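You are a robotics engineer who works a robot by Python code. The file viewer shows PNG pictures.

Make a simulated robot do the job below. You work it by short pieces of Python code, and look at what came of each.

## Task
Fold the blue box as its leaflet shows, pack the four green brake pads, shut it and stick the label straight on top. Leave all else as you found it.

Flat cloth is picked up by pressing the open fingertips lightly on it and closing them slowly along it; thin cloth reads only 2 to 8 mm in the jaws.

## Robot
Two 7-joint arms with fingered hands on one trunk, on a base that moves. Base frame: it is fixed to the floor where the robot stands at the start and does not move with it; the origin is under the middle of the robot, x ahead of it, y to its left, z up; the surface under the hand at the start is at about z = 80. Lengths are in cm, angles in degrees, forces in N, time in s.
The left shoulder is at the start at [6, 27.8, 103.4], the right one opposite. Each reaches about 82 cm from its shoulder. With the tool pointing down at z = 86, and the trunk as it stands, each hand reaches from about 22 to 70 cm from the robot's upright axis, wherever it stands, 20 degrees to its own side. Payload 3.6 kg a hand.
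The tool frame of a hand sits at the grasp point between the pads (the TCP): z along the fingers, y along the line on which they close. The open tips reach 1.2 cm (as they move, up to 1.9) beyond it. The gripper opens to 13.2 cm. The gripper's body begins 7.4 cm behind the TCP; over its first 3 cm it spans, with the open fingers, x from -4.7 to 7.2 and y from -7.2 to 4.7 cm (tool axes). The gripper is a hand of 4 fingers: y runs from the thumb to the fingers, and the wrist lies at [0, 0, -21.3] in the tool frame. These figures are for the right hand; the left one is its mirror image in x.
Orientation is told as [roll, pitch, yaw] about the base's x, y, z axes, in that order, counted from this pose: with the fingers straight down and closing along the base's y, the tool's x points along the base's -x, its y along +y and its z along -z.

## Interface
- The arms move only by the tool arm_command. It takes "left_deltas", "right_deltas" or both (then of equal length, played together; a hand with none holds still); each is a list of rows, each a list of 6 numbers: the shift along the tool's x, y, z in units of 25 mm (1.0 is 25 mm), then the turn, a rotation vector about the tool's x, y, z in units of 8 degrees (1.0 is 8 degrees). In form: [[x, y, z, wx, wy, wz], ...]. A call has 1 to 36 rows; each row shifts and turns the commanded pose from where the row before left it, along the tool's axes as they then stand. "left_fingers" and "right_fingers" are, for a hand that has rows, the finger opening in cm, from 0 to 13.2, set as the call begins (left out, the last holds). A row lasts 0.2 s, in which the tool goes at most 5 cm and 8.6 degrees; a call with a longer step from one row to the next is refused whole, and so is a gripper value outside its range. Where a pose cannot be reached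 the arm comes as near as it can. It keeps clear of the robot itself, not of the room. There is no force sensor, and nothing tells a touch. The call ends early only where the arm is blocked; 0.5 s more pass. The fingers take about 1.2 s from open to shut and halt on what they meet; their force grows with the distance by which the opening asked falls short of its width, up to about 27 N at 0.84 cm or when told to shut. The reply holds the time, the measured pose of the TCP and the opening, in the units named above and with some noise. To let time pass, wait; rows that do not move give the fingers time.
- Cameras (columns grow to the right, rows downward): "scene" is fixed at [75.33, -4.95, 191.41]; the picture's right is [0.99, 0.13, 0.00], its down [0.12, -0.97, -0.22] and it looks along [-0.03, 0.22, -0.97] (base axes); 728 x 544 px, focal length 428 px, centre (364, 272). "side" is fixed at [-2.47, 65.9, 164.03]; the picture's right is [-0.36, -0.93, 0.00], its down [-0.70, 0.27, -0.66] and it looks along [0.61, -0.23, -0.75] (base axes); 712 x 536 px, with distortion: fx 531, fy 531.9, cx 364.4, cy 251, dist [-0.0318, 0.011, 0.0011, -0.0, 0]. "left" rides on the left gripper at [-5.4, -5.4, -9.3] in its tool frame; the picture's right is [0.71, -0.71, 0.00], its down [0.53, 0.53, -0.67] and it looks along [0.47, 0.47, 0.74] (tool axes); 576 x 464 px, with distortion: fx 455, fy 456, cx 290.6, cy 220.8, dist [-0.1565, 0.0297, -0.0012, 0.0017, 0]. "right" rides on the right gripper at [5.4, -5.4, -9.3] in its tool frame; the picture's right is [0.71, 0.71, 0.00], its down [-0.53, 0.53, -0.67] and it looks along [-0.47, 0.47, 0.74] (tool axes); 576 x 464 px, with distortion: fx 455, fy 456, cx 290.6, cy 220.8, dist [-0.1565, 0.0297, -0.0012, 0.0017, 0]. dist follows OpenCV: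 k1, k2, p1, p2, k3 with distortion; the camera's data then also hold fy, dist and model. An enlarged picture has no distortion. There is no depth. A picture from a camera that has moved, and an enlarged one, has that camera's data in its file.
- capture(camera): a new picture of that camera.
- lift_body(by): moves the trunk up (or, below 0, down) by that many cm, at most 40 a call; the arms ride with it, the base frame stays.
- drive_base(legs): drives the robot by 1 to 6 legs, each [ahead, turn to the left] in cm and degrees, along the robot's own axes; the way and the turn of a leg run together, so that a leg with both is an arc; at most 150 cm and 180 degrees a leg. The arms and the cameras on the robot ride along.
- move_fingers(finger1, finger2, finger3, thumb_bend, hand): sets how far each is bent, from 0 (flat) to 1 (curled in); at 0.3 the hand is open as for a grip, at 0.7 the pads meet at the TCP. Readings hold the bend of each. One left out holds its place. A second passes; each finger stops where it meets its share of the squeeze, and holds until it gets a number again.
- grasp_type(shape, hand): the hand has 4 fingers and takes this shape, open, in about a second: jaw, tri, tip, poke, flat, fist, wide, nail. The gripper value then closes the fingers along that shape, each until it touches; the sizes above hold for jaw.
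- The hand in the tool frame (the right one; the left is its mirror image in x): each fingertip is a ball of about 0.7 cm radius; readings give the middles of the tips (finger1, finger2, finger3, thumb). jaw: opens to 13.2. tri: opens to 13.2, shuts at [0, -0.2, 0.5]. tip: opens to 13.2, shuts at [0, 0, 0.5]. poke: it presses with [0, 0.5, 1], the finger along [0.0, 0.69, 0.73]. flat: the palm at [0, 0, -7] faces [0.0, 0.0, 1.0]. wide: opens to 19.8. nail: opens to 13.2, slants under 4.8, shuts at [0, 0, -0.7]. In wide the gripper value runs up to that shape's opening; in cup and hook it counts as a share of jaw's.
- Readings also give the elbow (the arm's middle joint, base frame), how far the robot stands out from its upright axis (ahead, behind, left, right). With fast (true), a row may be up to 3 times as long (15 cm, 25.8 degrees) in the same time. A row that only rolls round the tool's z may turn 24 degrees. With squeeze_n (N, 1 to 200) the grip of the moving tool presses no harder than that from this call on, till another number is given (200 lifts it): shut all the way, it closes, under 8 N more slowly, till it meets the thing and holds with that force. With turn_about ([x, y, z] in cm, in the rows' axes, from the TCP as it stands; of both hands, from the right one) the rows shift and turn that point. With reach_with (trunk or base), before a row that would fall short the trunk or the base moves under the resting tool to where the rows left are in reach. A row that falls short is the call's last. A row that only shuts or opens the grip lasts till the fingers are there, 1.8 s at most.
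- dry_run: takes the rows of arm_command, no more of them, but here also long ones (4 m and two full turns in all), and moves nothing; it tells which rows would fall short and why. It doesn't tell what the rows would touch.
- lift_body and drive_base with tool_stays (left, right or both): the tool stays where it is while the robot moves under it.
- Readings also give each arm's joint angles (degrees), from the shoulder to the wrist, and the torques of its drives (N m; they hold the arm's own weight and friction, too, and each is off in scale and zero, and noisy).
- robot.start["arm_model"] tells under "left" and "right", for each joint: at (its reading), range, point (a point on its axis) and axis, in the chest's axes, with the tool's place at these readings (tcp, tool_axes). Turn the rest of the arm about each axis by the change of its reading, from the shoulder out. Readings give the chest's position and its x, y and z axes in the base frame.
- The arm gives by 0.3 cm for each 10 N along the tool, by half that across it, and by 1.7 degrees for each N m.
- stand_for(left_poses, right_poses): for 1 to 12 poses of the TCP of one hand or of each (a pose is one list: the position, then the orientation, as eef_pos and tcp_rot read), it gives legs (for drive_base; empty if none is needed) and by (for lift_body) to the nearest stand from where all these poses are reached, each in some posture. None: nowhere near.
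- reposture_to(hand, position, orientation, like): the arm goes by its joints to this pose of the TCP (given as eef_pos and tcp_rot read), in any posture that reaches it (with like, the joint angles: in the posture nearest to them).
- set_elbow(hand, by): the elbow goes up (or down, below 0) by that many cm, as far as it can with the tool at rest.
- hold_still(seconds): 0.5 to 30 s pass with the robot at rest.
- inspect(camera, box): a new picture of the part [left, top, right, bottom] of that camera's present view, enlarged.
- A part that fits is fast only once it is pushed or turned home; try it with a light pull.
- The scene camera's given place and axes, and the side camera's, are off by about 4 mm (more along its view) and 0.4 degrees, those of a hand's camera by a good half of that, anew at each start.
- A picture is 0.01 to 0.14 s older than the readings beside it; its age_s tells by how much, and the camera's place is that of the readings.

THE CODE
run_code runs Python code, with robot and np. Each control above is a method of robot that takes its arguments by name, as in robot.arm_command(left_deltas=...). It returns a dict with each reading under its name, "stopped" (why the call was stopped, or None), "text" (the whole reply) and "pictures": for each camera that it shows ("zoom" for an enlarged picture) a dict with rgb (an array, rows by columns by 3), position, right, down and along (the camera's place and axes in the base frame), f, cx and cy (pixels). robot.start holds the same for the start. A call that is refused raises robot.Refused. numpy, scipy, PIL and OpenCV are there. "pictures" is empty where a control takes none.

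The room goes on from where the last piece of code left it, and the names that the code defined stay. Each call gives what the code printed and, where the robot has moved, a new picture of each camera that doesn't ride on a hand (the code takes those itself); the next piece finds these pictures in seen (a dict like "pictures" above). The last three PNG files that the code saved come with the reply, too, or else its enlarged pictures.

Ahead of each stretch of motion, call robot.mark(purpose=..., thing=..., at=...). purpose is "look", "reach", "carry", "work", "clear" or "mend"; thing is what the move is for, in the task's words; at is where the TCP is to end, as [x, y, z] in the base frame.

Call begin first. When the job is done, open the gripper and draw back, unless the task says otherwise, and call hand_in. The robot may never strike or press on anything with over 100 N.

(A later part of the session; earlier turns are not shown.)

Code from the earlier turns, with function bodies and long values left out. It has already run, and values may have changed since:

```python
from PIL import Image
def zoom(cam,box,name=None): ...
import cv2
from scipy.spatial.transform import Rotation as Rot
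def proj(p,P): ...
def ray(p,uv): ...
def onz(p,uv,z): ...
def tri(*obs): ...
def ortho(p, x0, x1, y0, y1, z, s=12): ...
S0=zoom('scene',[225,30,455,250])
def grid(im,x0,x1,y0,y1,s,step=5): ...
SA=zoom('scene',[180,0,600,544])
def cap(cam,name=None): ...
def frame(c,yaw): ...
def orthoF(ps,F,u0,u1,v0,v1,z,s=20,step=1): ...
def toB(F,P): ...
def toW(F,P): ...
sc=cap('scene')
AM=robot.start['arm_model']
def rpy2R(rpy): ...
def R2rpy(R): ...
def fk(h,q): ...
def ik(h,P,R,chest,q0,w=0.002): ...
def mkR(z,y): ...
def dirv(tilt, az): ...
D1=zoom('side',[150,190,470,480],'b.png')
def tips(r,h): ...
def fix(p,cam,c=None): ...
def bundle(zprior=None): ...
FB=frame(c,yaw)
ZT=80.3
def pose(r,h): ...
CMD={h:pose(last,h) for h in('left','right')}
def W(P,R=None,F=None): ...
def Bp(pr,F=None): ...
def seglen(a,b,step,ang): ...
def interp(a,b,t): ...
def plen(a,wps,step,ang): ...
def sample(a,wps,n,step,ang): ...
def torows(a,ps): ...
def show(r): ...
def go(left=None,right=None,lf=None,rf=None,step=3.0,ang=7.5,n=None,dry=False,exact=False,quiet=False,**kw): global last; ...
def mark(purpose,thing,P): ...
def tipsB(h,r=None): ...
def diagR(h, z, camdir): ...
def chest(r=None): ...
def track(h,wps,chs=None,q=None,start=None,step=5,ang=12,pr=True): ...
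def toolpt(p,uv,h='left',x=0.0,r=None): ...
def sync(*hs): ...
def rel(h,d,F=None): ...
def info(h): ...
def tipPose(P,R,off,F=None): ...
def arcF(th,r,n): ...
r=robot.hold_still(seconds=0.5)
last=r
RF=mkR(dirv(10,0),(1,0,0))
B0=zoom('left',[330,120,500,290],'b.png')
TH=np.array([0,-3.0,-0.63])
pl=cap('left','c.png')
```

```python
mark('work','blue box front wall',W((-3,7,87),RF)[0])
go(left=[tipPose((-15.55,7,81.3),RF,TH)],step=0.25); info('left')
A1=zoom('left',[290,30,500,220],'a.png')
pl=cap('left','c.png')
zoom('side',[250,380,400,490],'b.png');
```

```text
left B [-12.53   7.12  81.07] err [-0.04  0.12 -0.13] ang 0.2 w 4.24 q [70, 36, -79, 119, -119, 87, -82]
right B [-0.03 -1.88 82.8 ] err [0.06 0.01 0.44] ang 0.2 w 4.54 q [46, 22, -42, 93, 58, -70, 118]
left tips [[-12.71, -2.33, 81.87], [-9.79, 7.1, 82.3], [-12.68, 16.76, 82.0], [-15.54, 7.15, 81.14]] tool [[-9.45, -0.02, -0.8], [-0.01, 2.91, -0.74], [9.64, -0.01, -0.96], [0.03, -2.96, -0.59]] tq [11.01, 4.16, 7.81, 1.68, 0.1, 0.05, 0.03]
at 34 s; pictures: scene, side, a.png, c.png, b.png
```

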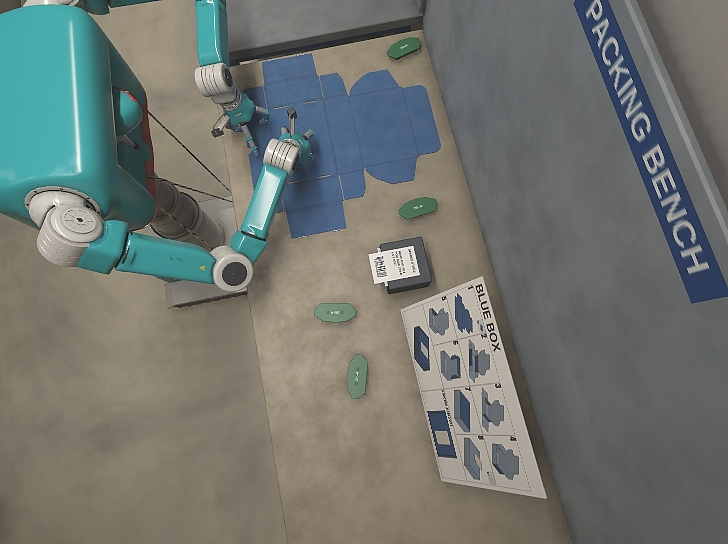

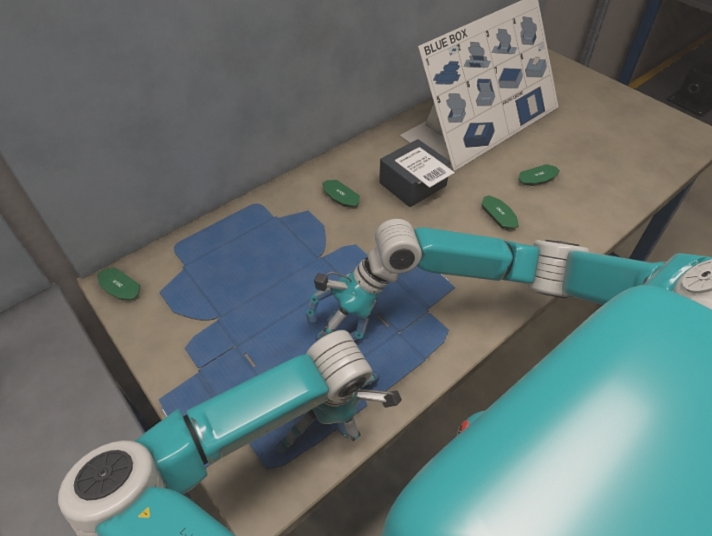

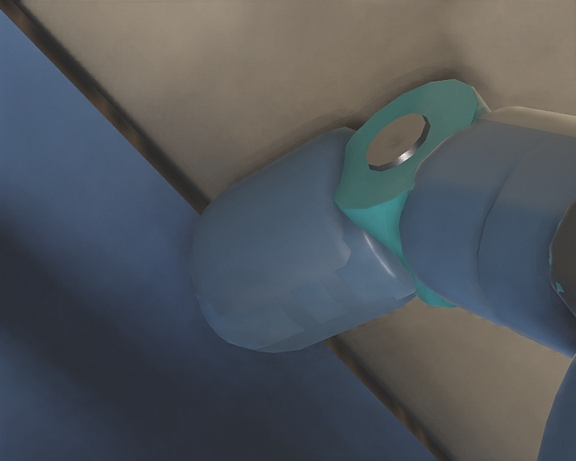

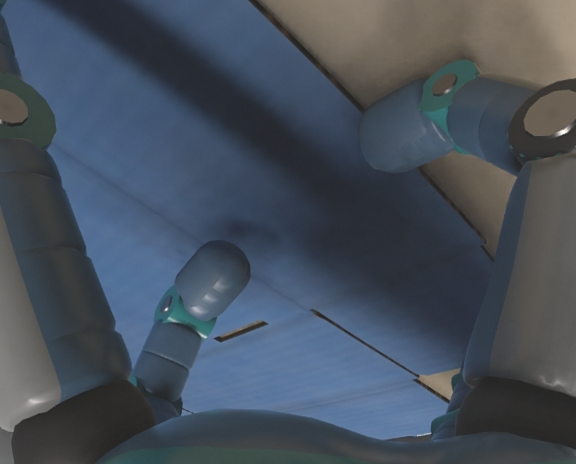

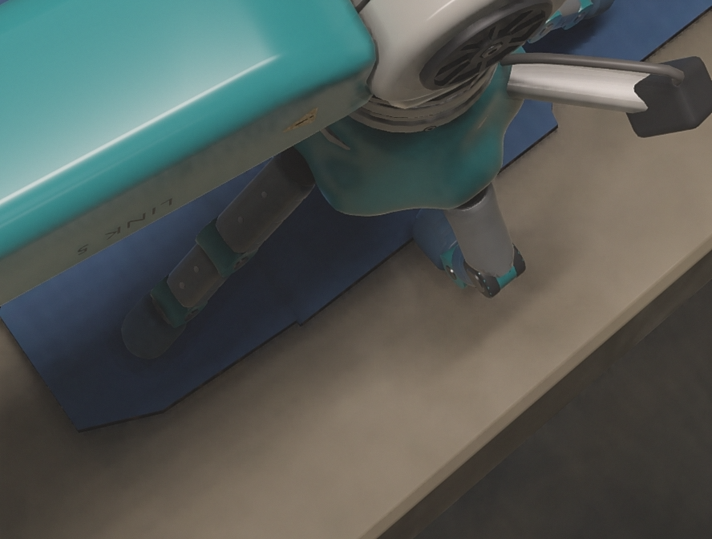

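```python
print([toB(FB,onz(A1,uv,ZT)).round(2) for uv in[(0,14),(198,214),(432,458)]],toB(FB,onz(pl,(312,309),ZT)),toB(FB,onz(pl,(486,243),ZT)))
print([toB(FB,onz(B0,uv,ZT)).round(2) for uv in[(66,3),(363,294)]])
C1=zoom('left',[400,160,510,290],'a.png')
C2=zoom('side',[385,310,465,400],'b.png')
C3=zoom('side',[170,330,330,490],'c.png')
```

```text
[array([-15.42,   3.64,  80.3 ]), array([-15.42,   6.44,  80.3 ]), array([-15.35,  11.08,  80.3 ])] [-8.27 12.28 80.3 ] [-15.4  12.5  80.3]
[array([-15.63,   6.82,  80.3 ]), array([-15.57,  12.56,  80.3 ])]
at 34 s; pictures: a.png, b.png, c.png
```

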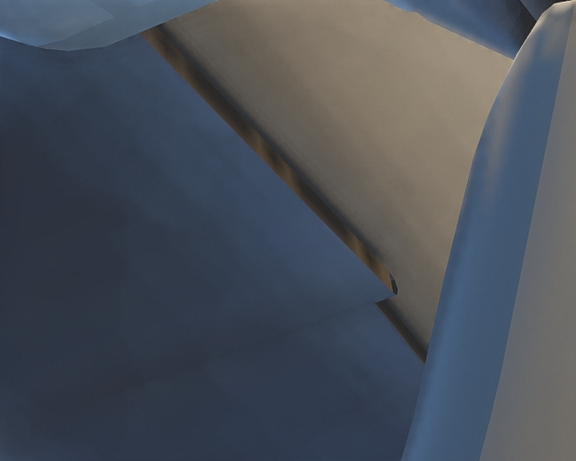

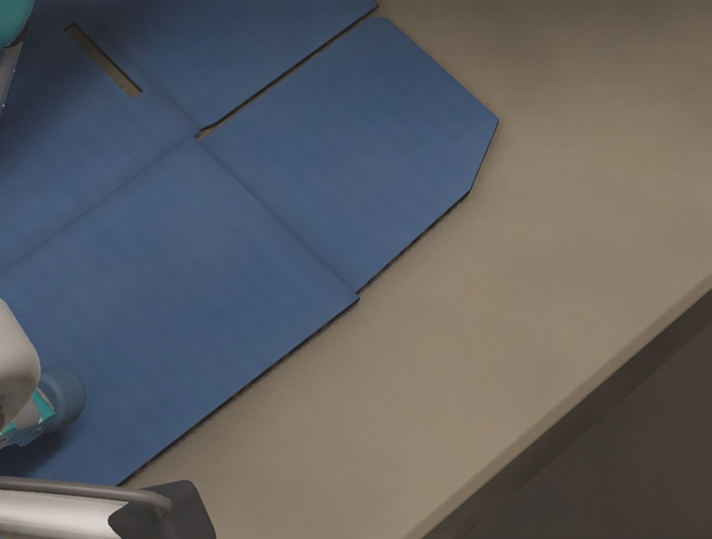

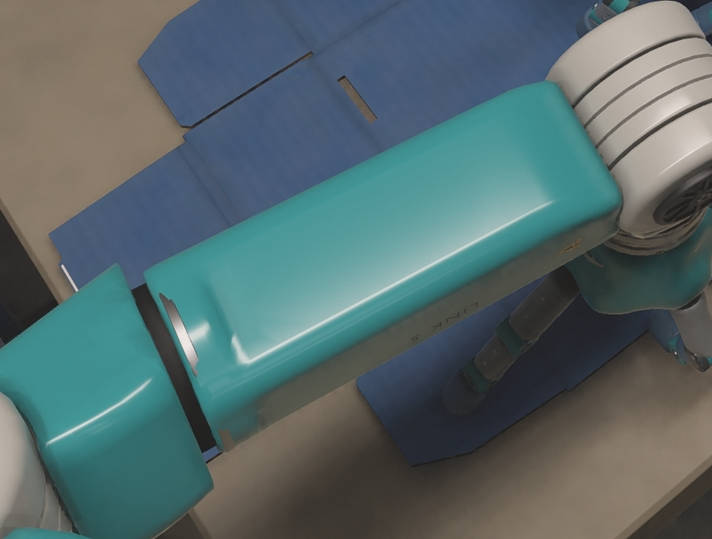

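```python
sync('left')
TH=np.array([0,-2.95,-0.62])
RT=lambda t: mkR(dirv(t,0),(1,0,0))
mark('mend','blue box front wall',tipPose((-15.3,7,81.2),RT(25),TH)[0])
go(left=[tipPose((-16.3,7,81.2),RT(8),TH),tipPose((-16.4,7,80.62),RT(7),TH),tipPose((-15.4,7,80.62),RT(7),TH)],step=0.4); info('left')
A0=zoom('left',[290,30,500,220],'a.png')
go(left=[tipPose((-15.3,7,80.7),RT(16),TH),tipPose((-15.25,7,81.2),RT(27),TH)],step=0.4,ang=3); info('left')
A1=zoom('left',[290,30,500,220],'b.png')
C2=zoom('side',[385,310,465,400],'c.png')
```

```text
left B [-12.64   6.85  80.39] err [-0.24 -0.15  0.03] ang 0.3 w 4.74 q [70, 35, -79, 116, -116, 86, -85]
right B [-0.02 -1.89 82.83] err [ 0.06 -0.    0.47] ang 0.2 w 4.46 q [46, 22, -42, 93, 58, -70, 118]
left tips [[-12.69, -2.72, 81.19], [-9.84, 6.83, 81.47], [-12.74, 16.49, 81.36], [-15.72, 6.95, 80.67]] tool [[-9.57, 0.07, -0.81], [-0.01, 2.91, -0.74], [9.64, -0.01, -0.96], [0.09, -3.03, -0.64]] tq [11.66, 4.64, 8.42, 0.38, -0.19, 0.14, 0.06]
left B [-12.35   6.99  81.85] err [-0.01 -0.01 -0.14] ang 0.3 w 4.74 q [71, 34, -85, 127, -138, 93, -71]
right B [-0.03 -1.9  82.84] err [ 0.05 -0.01  0.48] ang 0.1 w 4.56 q [46, 22, -42, 93, 58, -70, 118]
left tips [[-12.65, -2.58, 82.61], [-10.08, 6.98, 83.82], [-12.78, 16.63, 82.7], [-15.21, 7.05, 81.2]] tool [[-9.57, 0.07, -0.81], [-0.01, 2.91, -0.74], [9.64, -0.01, -0.96], [0.06, -2.85, -0.71]] tq [9.9, 3.87, 6.94, 1.88, -0.1, 0.13, 0.05]
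at 38 s; pictures: scene, side, a.png, b.png, c.png
```

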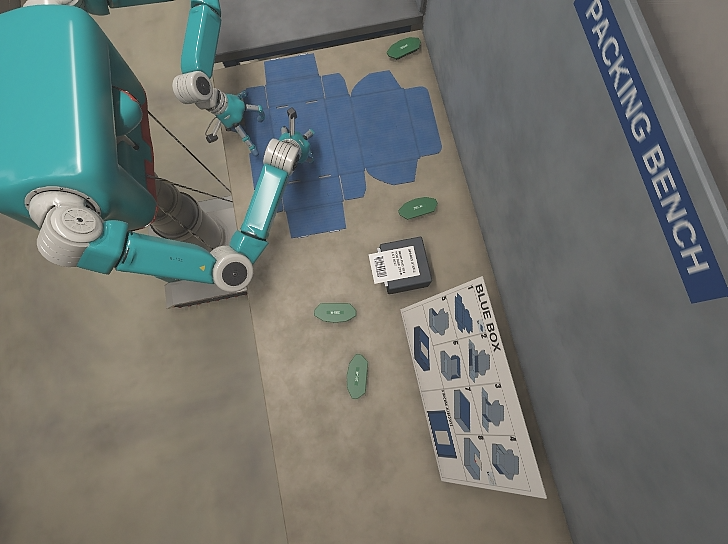

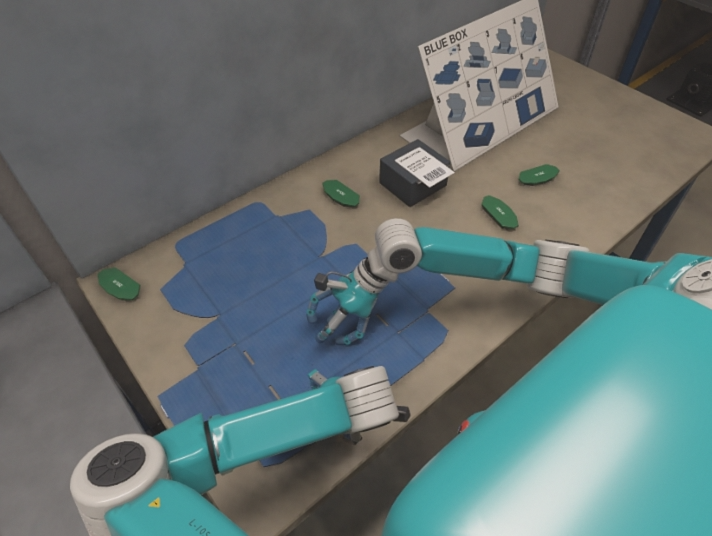

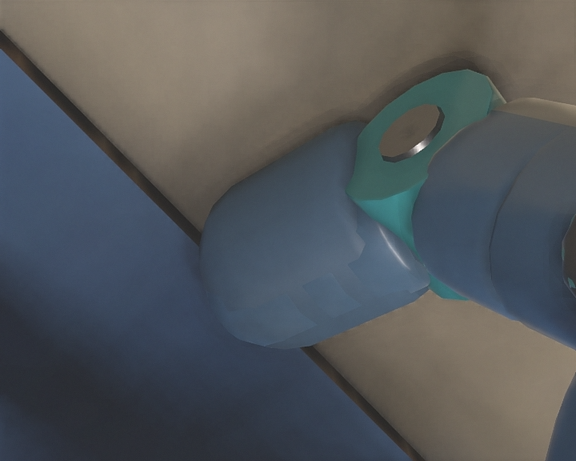

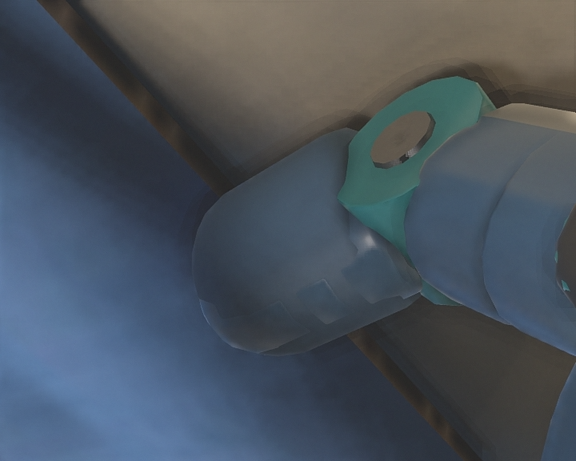

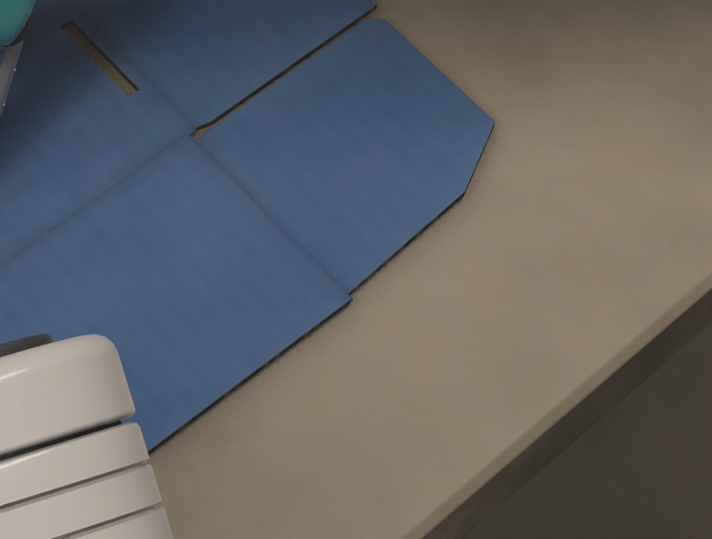

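```python
def edges(im):
    g=im.astype(np.float32); return cv2.GaussianBlur(g[...,2]-g[...,0],(0,0),1.5)
S0f=fix(S0,'scene'); FB0=FB
bb=(-20,42,-32,32)
REF=orthoF([S0f],FB0,*bb,ZT,10)
def blankpose(p,F,mask=None,show=None):
    cur=orthoF([p],F,*bb,ZT,10)
    a=np.clip(edges(REF),-10,40); b=np.clip(edges(cur),-10,40)
    m=np.zeros(a.shape,np.uint8) 
    for (u0,u1,v0,v1) in mask: m[int((bb[1]-u1)*10):int((bb[1]-u0)*10),int((bb[3]-v1)*10):int((bb[3]-v0)*10)]=1
    M=np.eye(2,3,dtype=np.float32)
    cc,M=cv2.findTransformECC(a,b,M,cv2.MOTION_EUCLIDEAN,(3,200,1e-6),m,5)
    def mp(u,v):
        q=M@np.array([(bb[3]-v)*10,(bb[1]-u)*10,1]); return np.array([bb[1]-q[1]/10,bb[3]-q[0]/10,0])
    c=toW(F,mp(0,0)); e=toW(F,mp(10,0))-c
    return frame(c,np.degrees(np.arctan2(e[1],e[0]))),cc
S1=fix(zoom('scene',[225,30,455,250]),'scene')
FB1,cc=blankpose(S1,FB0,[(9,41,-22,21),(-9,9,20,27)]); print(toB(FB0,FB1[0]),np.degrees(np.arctan2(FB1[1][1,0],FB1[1][0,0])),cc)
C2f=fix(C2,'side')
for n,uv in [('wall corner',(352,298)),('ear corner',(494,124)),('ear chamfer',(465,190)),('slit end',(191,135)),('side corner',(376,4)),('slot',(100,58))]:
    print(n,toB(FB1,onz(C2f,uv,ZT)))
D1f=fix(D1,'side')
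for n,uv in [('wall corner',(572,316)),('ear corner',(614,260)),('slit end',(521,263)),('slot',(492,240))]:
    print('orig',n,toB(FB0,onz(D1f,uv,ZT)))
print([toB(FB1,onz(A1,uv,ZT)).round(2) for uv in[(40,3),(205,180),(445,458)]])
pl=cap('left','a.png')
zoom('scene',[215,90,285,160],'b.png')
zoom('left',[400,150,520,290],'c.png');
```

```text
[ 0.49 -0.04  0.  ] 17.611275408280704 0.9995070180810077
wall corner [-15.46 -12.31  80.3 ]
ear corner [-13.73 -19.88  80.3 ]
ear chamfer [-14.88 -17.53  80.3 ]
slit end [ -8.19 -12.29  80.3 ]
side corner [ -8.17 -20.1   80.3 ]
slot [ -4.26 -11.91  80.3 ]
orig wall corner [-15.62 -12.07  80.3 ]
orig ear corner [-13.8  -19.71  80.3 ]
orig slit end [ -8.09 -12.34  80.3 ]
orig slot [ -4.17 -11.93  80.3 ]
[array([-15.79,   3.54,  80.3 ]), array([-15.81,   5.9 ,  80.3 ]), array([-15.64,  11.02,  80.3 ])]
at 38 s; pictures: a.png, b.png, c.png
```

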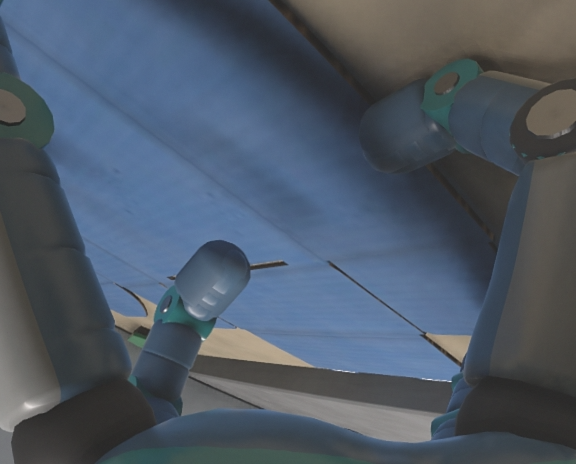

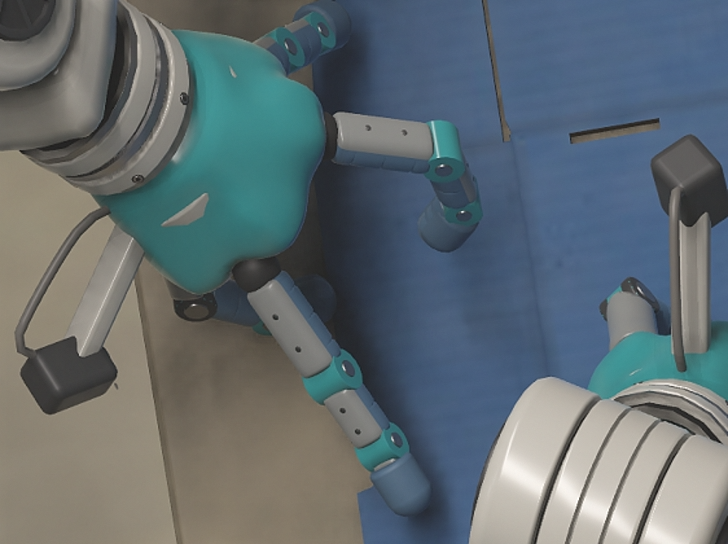

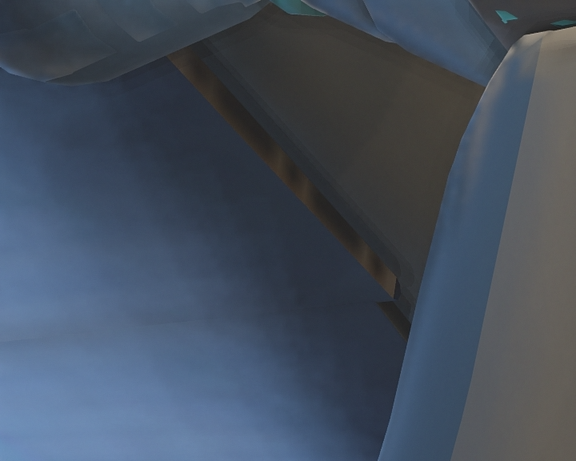

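```python
E1=zoom('left',[240,200,510,400],'a.png')
for n,uv in [('slit end',(329,261)),('slot end',(286,262)),('side corner',(421,334))]: print(n,toB(FB1,onz(pl,uv,ZT)))
E2=zoom('left',[400,150,520,290])
print('wall corner',[toB(FB1,onz(E2,(395,298),z)) for z in(80.3,80.6,80.9)])
print(toB(FB1,pl['position']),toB(FB1,tips(last,'left')))
D3=fix(zoom('side',[150,190,470,480],'b.png'),'side')
Image.fromarray(grid(orthoF([D3],FB1,*bb,ZT,14),*bb,14)).save('c.png')
```

```text
slit end [-8.9  12.22 80.3 ]
slot end [-6.54 11.87 80.3 ]
side corner [-8.58 19.8  80.3 ]
wall corner [array([-15.87,  12.34,  80.3 ]), array([-16.11,  11.89,  80.6 ]), array([-16.35,  11.45,  80.9 ])]
[-21.97   1.16  87.86] [[-13.08  -2.86  82.61]
 [-10.75   6.76  83.82]
 [-13.69  16.34  82.7 ]
 [-15.88   6.7   81.2 ]]
at 38 s; pictures: a.png, b.png, c.png
```

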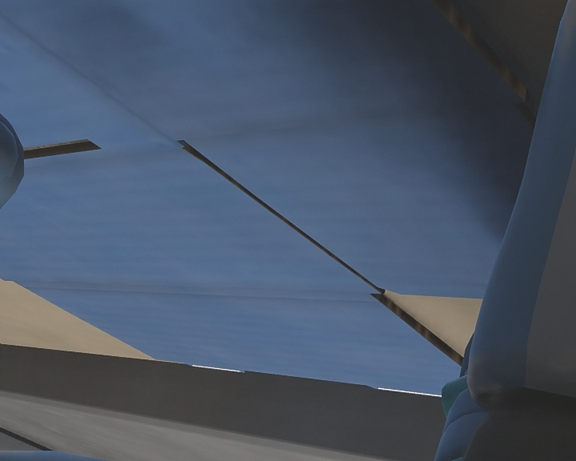

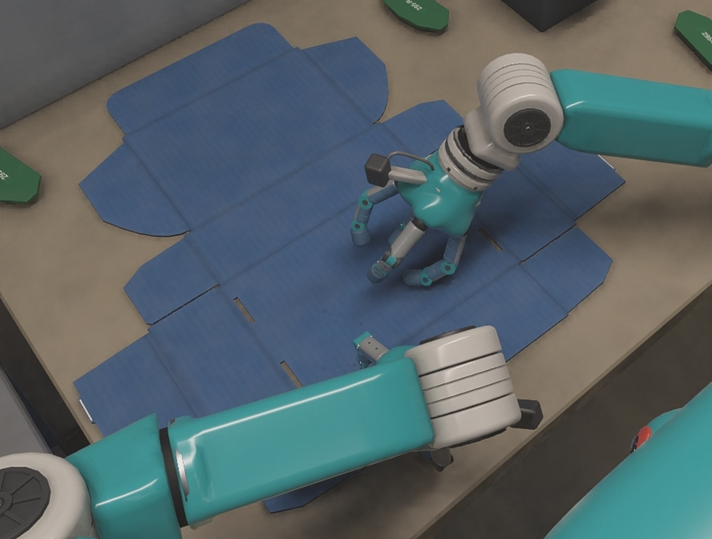

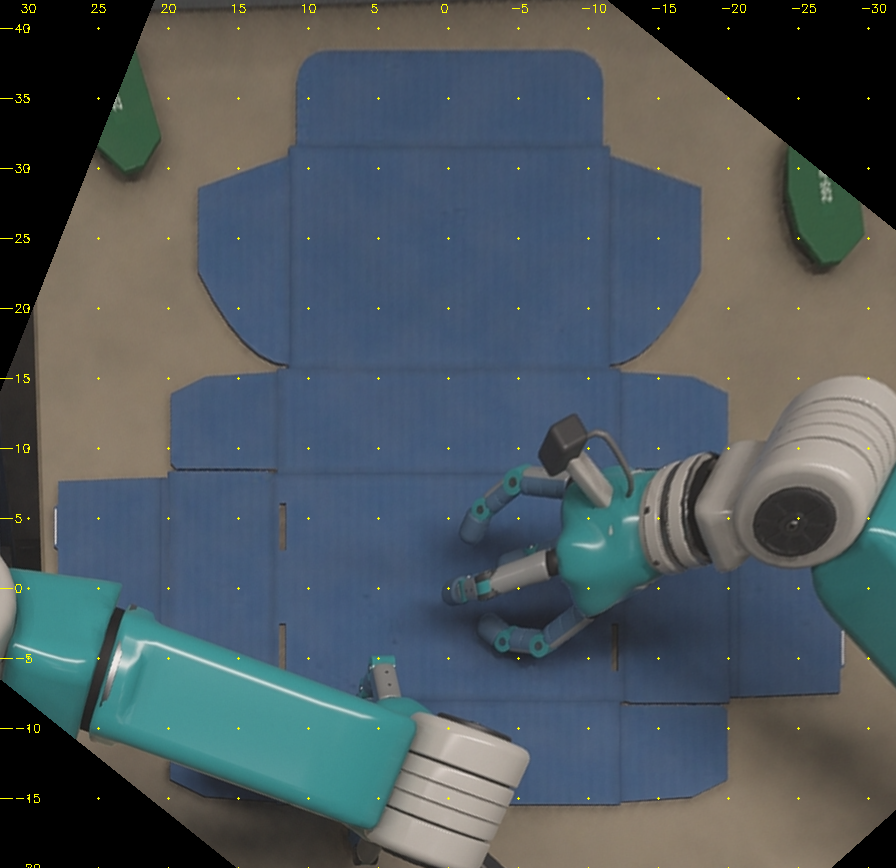

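```python
FB=FB1; sync('left')
TH=np.array([0,-2.9,-0.68])
def arcB(th,r,v=6.7):
    t=np.radians(th); return np.array([-8.1-r*np.cos(t),v,80.15+r*np.sin(t)])
mark('work','blue box front wall',W((-3,7,87),RF)[0])
go(left=[tipPose(arcB(t,7.75),RT(27),TH) for t in(10,14,18,22)],step=0.4); info('left')
A1=zoom('left',[290,30,500,220],'a.png')
pl=cap('left','b.png')
C2=zoom('side',[385,310,465,400],'c.png')
```

```text
left B [-12.34   6.71  83.94] err [0.05 0.01 0.18] ang 0.6 w 4.74 q [73, 35, -83, 128, -135, 94, -73]
right B [-0.48 -1.88 82.83] err [ 0.05 -0.02  0.47] ang 0.2 w 4.52 q [46, 22, -42, 93, 58, -70, 118]
left tips [[-12.57, -2.87, 84.64], [-10.09, 6.71, 85.93], [-12.87, 16.34, 84.84], [-15.2, 6.75, 83.27]] tool [[-9.57, 0.07, -0.81], [-0.01, 2.91, -0.74], [9.64, -0.01, -0.96], [0.06, -2.85, -0.71]] tq [10.2, 3.81, 7.04, 2.14, -0.08, 0.19, 0.1]
at 40 s; pictures: scene, side, a.png, b.png, c.png
```

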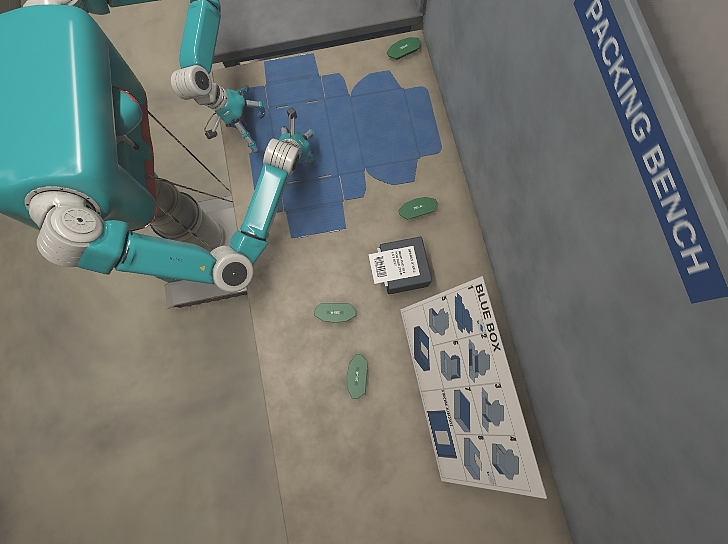

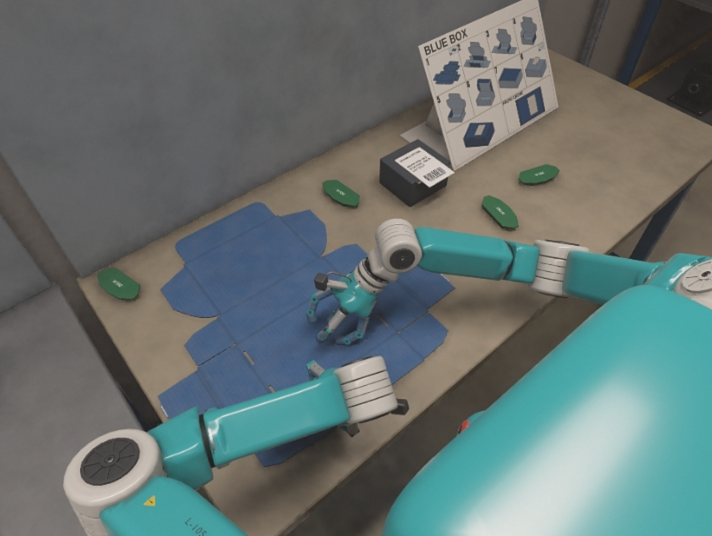

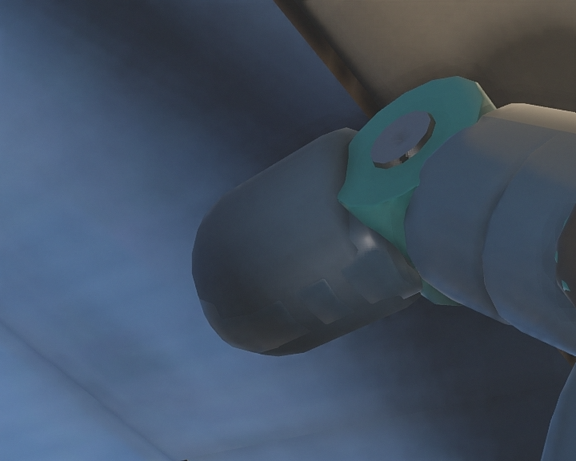

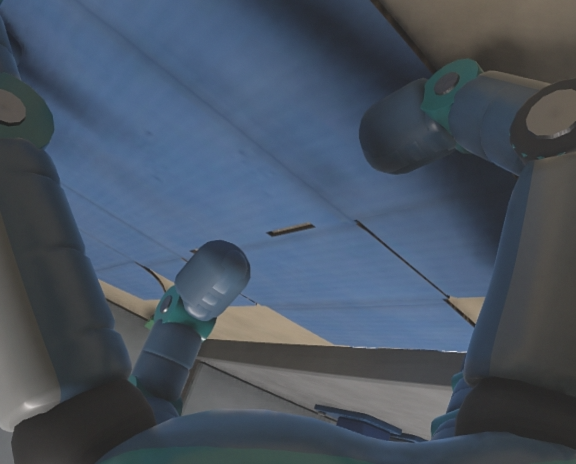

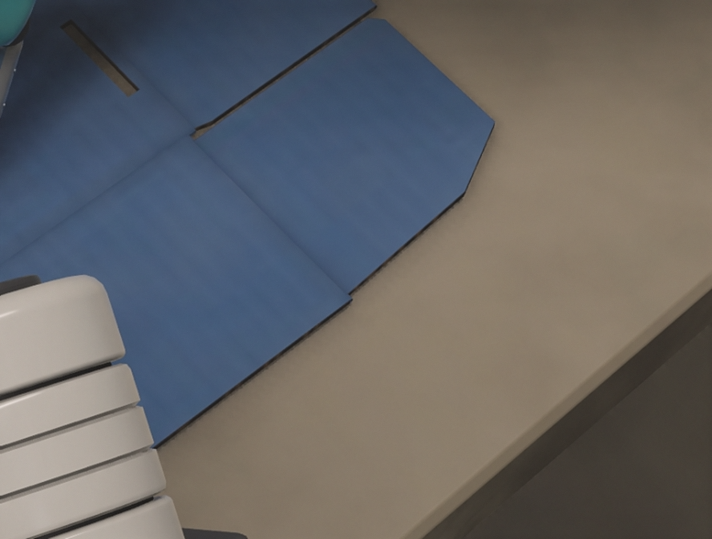

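```python
sync('left')
mark('mend','blue box front wall',tipPose((-15.8,6.7,80.6),RT(15),TH)[0])
go(left=[tipPose((-16.8,6.7,82.5),RT(20),TH),tipPose((-16.9,6.7,80.6),RT(15),TH)],right=[rel('right',(0,0,-0.25))],step=0.7,ang=4); info('left'); info('right')
A0=zoom('left',[290,30,500,220],'a.png')
go(left=[tipPose((-15.85,6.7,80.6),RT(15),TH)],step=0.3); info('left')
A1=zoom('left',[290,30,500,220],'b.png')
C2=zoom('side',[385,310,465,400],'c.png')
```

```text
left B [-13.97   6.45  80.78] err [-0.04 -0.25  0.09] ang 0.5 w 4.31 q [70, 35, -81, 123, -126, 88, -79]
right B [-0.48 -1.88 82.78] err [ 0.06 -0.02  0.67] ang 0.2 w 4.52 q [46, 22, -42, 93, 58, -70, 118]
left tips [[-14.18, -3.12, 81.63], [-11.35, 6.43, 82.25], [-14.16, 16.1, 81.65], [-16.9, 6.53, 80.72]] tool [[-9.57, 0.07, -0.81], [-0.01, 2.91, -0.74], [9.64, -0.01, -0.96], [0.06, -2.85, -0.71]] tq [9.81, 3.1, 6.01, 1.16, 0.09, -0.01, 0.07]
right tips [[2.02, -0.62, 83.77], [1.07, -3.61, 81.19], [-2.8, -2.49, 81.18], [-1.93, 0.53, 83.65]] tool [[2.94, -0.05, 0.41], [0.02, 2.77, 0.49], [-2.85, -0.07, 0.49], [-0.03, -2.91, 0.49]] tq [7.26, 2.67, -0.42, 2.21, -0.16, -0.53, -0.02]
left B [-13.02   6.63  80.66] err [-0.14 -0.07 -0.03] ang 0.4 w 4.71 q [70, 36, -81, 121, -125, 87, -81]
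right B [-0.51 -1.88 82.76] err [ 0.03 -0.02  0.65] ang 0.2 w 4.58 q [46, 22, -42, 93, 58, -70, 118]
left tips [[-13.19, -2.93, 81.51], [-10.39, 6.62, 82.12], [-13.24, 16.28, 81.54], [-16.09, 6.64, 80.56]] tool [[-9.57, 0.07, -0.81], [-0.01, 2.91, -0.74], [9.64, -0.01, -0.96], [0.0, -3.0, -0.69]] tq [9.98, 4.64, 5.89, 0.61, -0.26, 0.34, 0.08]
at 43 s; pictures: scene, side, a.png, b.png, c.png
```

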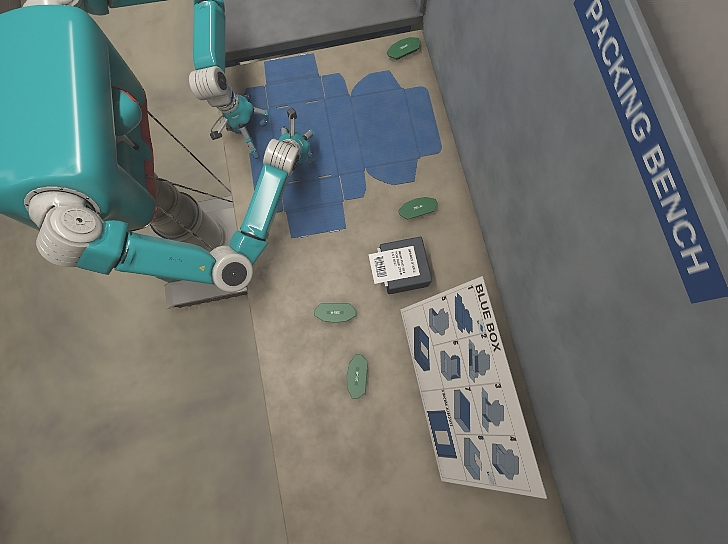

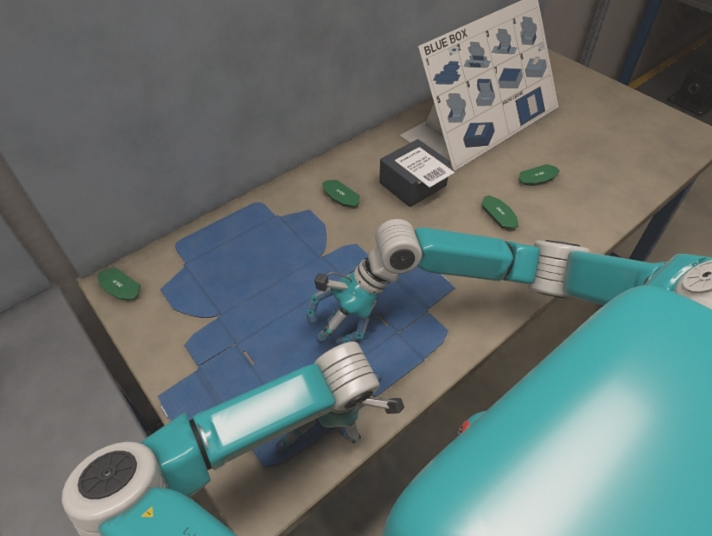

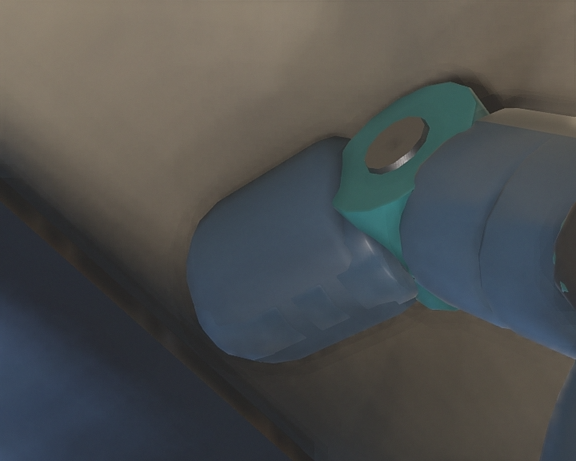

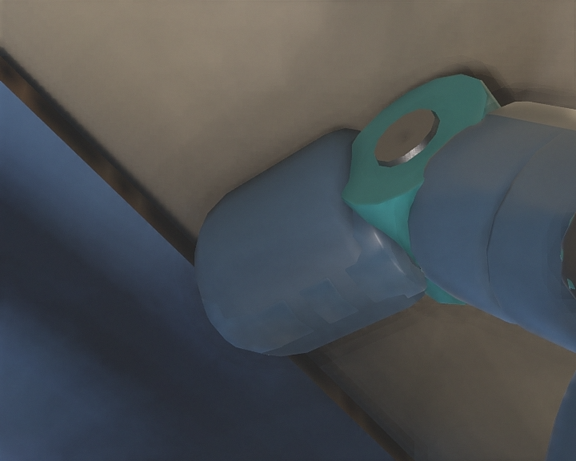

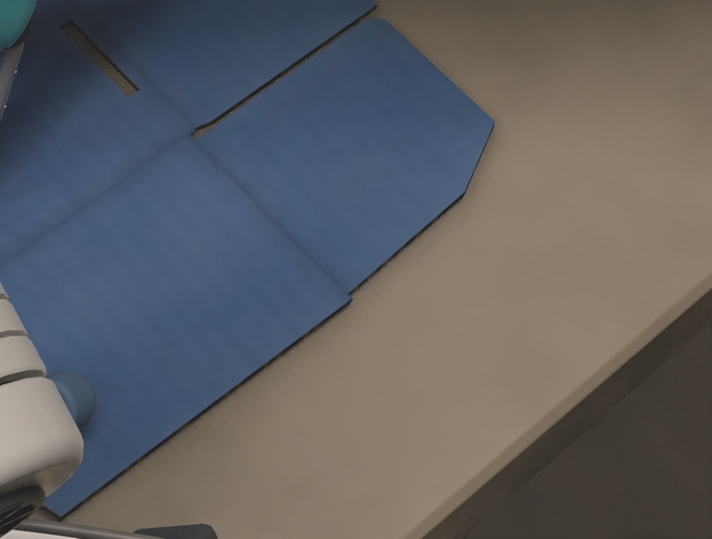

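```python
mark('work','blue box front wall',W((-3,7,87),RF)[0])
go(left=[tipPose(arcB(5,7.62),RT(16),TH),tipPose(arcB(9,7.62),RT(19),TH),tipPose(arcB(14,7.62),RT(23),TH)],step=0.3,ang=3); info('left')
A1=zoom('left',[290,30,500,220],'a.png')
pl=cap('left','b.png')
C2=zoom('side',[385,310,465,400],'c.png')
```

```text
left B [-12.5    6.5   82.37] err [ 0.06 -0.2  -0.13] ang 0.4 w 4.3 q [71, 35, -82, 126, -132, 91, -76]
right B [-0.42 -1.89 82.66] err [ 0.12 -0.03  0.55] ang 0.5 w 4.52 q [46, 22, -42, 93, 58, -70, 118]
left tips [[-12.81, -3.07, 83.18], [-10.11, 6.48, 84.18], [-12.83, 16.14, 83.22], [-15.48, 6.49, 81.94]] tool [[-9.57, 0.07, -0.81], [-0.01, 2.91, -0.74], [9.64, -0.01, -0.96], [-0.02, -2.91, -0.76]] tq [10.69, 3.42, 6.74, 1.37, -0.09, 0.21, 0.1]
at 45 s; pictures: scene, side, a.png, b.png, c.png
```

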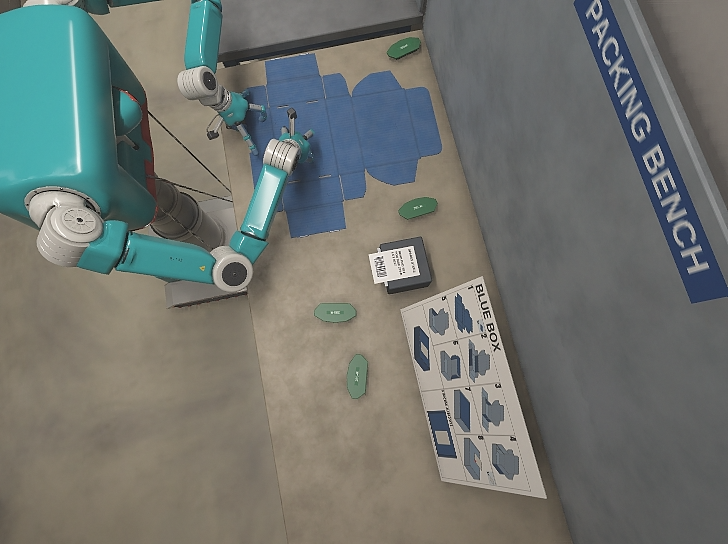

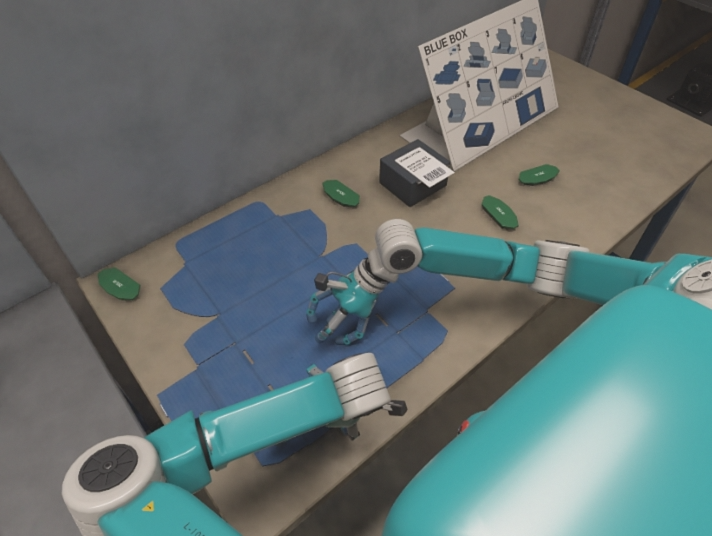

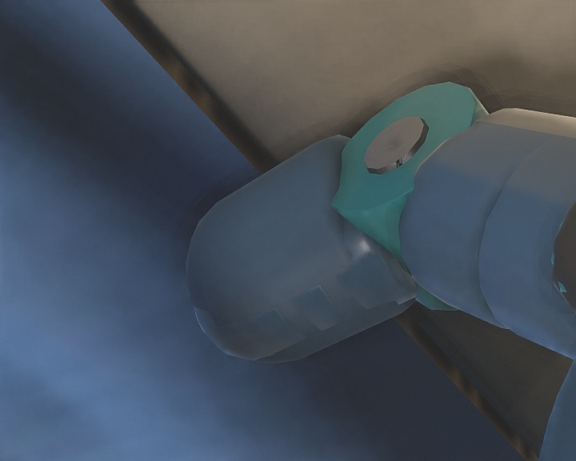

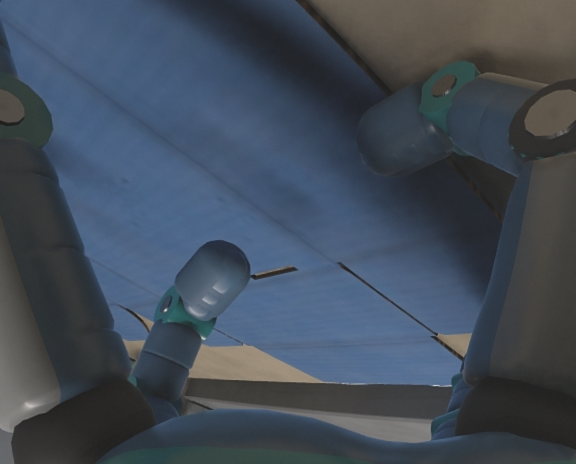

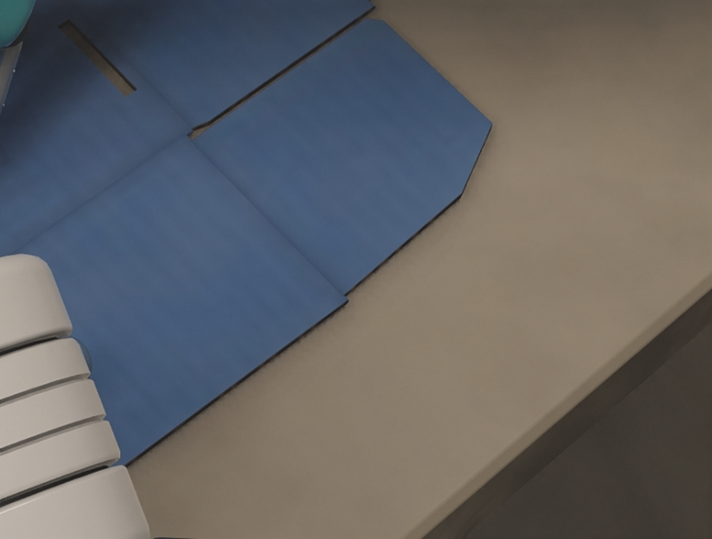

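```python
def yawof(F): return np.degrees(np.arctan2(F[1][1,0],F[1][0,0]))
S1=fix(zoom('scene',[215,30,455,260]),'scene')
FB,cc=blankpose(S1,FB,[(9,41,-22,21),(-9,9,20,27)]); print(FB[0],yawof(FB),cc)
SAf=fix(SA,'scene'); scf=fix(sc,'scene')
e1=onz(S0f,(49,100),80); e2=onz(S0f,(118,540),80); e3=onz(scf,(286,530),80); print(e1,e2,e3)
ty=np.degrees(np.arctan2(-(e1-e3)[0],(e1-e3)[1])); FT=frame(FB0[0],ty); print('table yaw',ty,toB(FT,e1),toB(FT,e2),toB(FT,e3),toB(FT,FB[0]))
def rotz(pr,c,deg,d=(0,0,0)):
    Rz=Rot.from_euler('z',deg,degrees=True).as_matrix(); return (c+Rz@(pr[0]-c)+np.array(d),Rz@pr[1])
sync('left')
c=tips(last,'right')[1:3].mean(0)
tg=rotz(CMD['right'],c,ty-yawof(FB),FT[1]@[-2.5,0,0.2])
mark('carry','blue box',tg[0]+FT[1]@[-13,0,0])
go(right=[tg],left=[tipPose((-19.6,6.7,82.3),RT(15),TH)],step=0.6); info('right')
S1=fix(zoom('scene',[215,30,455,260]),'scene')
Fg=frame(FB[0]+FT[1]@[-2.5,0,0],ty)
Image.fromarray(grid(orthoF([S1],Fg,*bb,ZT,14),*bb,14)).save('a.png')
```

```text
[49.28 55.59  0.  ] 17.30880067290624 0.9999216340586826
[18.89 75.21 80.  ] [37.36 22.34 80.  ] [ 60.61 -43.3   80.  ]
table yaw 19.395572235927407 [-21.55  28.58  80.  ] [-21.68 -27.42  80.  ] [-21.55 -97.06  80.  ] [ 0.6  -0.01  0.  ]
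left B [-16.64   6.74  82.37] err [-0.02  0.04 -0.02] ang 0.4 w 4.34 q [71, 35, -81, 129, -125, 92, -74]
right B [-2.91 -2.16 82.76] err [ 0.27 -0.17  0.45] ang 0.5 w 4.57 q [44, 23, -42, 98, 58, -72, 119]
right tips [[-0.46, -0.8, 83.76], [-1.18, -4.04, 81.11], [-5.33, -3.0, 81.07], [-4.46, 0.2, 83.62]] tool [[2.94, -0.05, 0.41], [0.0, 3.01, 0.44], [-3.04, 0.0, 0.44], [-0.03, -2.91, 0.49]] tq [5.71, 1.98, -1.29, 3.88, 0.72, -0.98, 0.09]
at 47 s; pictures: scene, side, a.png
```

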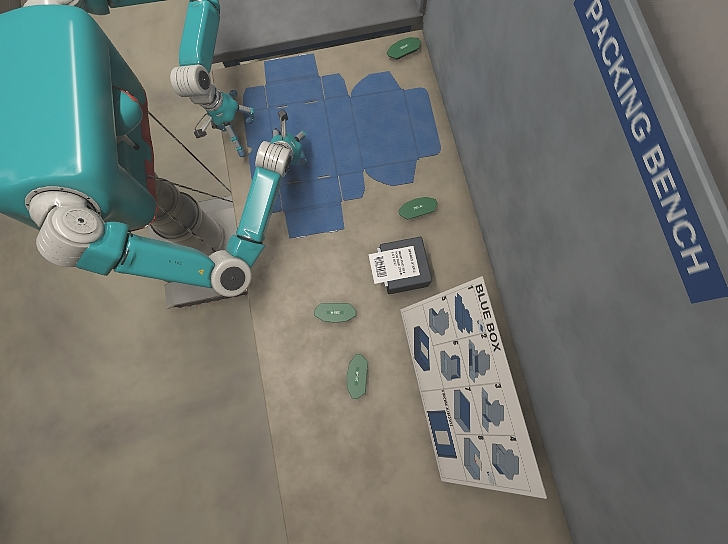

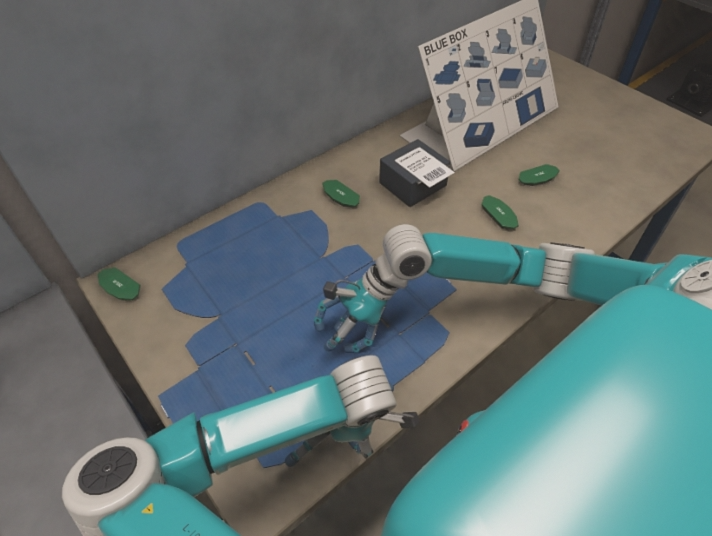

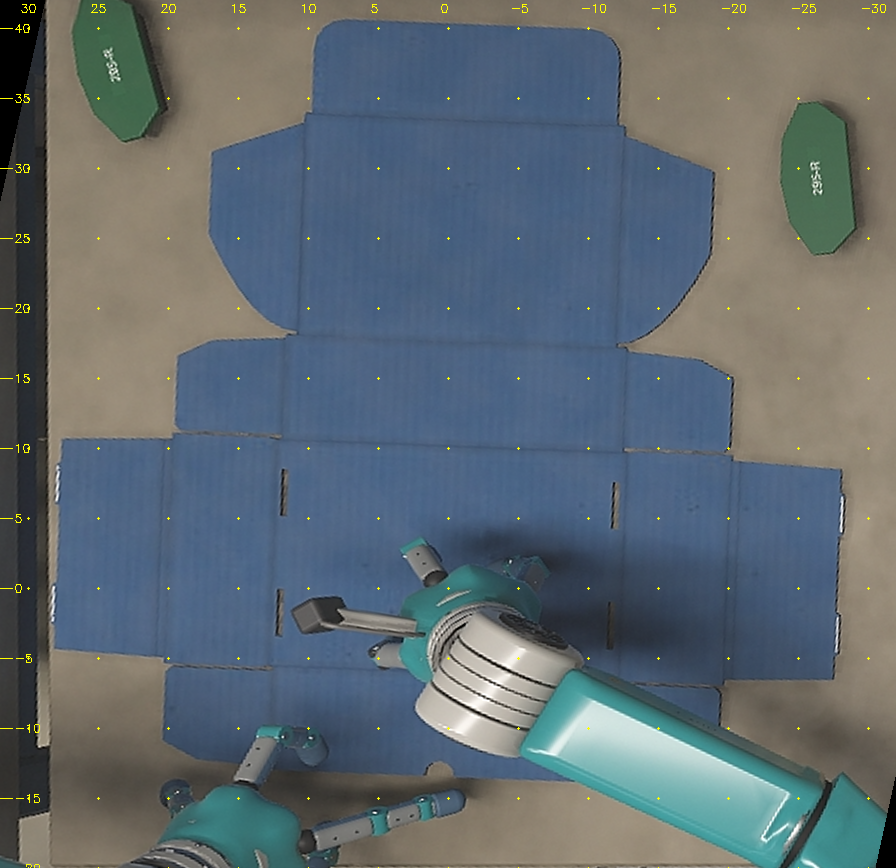

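```python
def jac(h,r,P):
    q=np.array(r[h+'_joint angles']); m=AM[h]; cp,cR=chest(r); T=np.eye(4); J=[]
    for i in range(7):
        a=np.array(m['axis'][i]);a/=np.linalg.norm(a); p=np.array(m['point'][i])
        aw=cR@T[:3,:3]@a; pw=cR@(T[:3,:3]@p+T[:3,3])+cp
        J.append(np.cross(aw,(P-pw)/100))
        Ri=Rot.from_rotvec(a*np.radians(q[i]-m['at'][i])).as_matrix()
        Ti=np.eye(4);Ti[:3,:3]=Ri;Ti[:3,3]=p-Ri@p; T=T@Ti
    return np.array(J)
def force(h,t0,P=None,r=None,t=None):
    r=r or last; P=pose(r,h)[0] if P is None else P
    J=jac(h,r,P); d=np.array(t if t is not None else r[h+'_joint torques'])-t0; w=np.array([1,1,1,1.5,6,6,6.])
    f=np.linalg.lstsq(J*w[:,None],d*w,rcond=None)[0]; return FB[1].T@f
T0R=np.array([11.1,1.0,3.25,5.2,0.12,0.5,-0.04])
Pc=tips(last,'right')[1:3].mean(0)-[0,0,0.8]
for t in([5.71,1.98,-1.29,3.88,0.72,-0.98,0.09],[7.26,2.67,-0.42,2.21,-0.16,-0.53,-0.02],[8.58,1.9,0.65,3.63,0.12,-0.26,0.02],[7.36,2.27,0.06,4.02,0.12,-0.38,-0.01]): print(force('right',T0R,Pc,t=t))
FB,cc=blankpose(S1,FB,[(9,41,-22,21),(-9,9,20,27)]); print(FB[0],yawof(FB),cc,toB(FT,FB[0]))
# neighbouring bench
G1=fix(zoom('scene',[190,0,440,90],'a.png'),'scene'); G2=fix(zoom('side',[0,230,330,536],'b.png'),'side')
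pr=cap('right','c.png')
```

```text
[-4.45 -0.21 -9.15]
[  0.46   0.63 -10.67]
[-0.76  0.12 -6.32]
[-1.1   0.09 -7.26]
[48.94 55.45  0.  ] 17.115914113033234 0.9999083431155513 [ 0.24 -0.04  0.  ]
at 47 s; pictures: a.png, b.png, c.png
```

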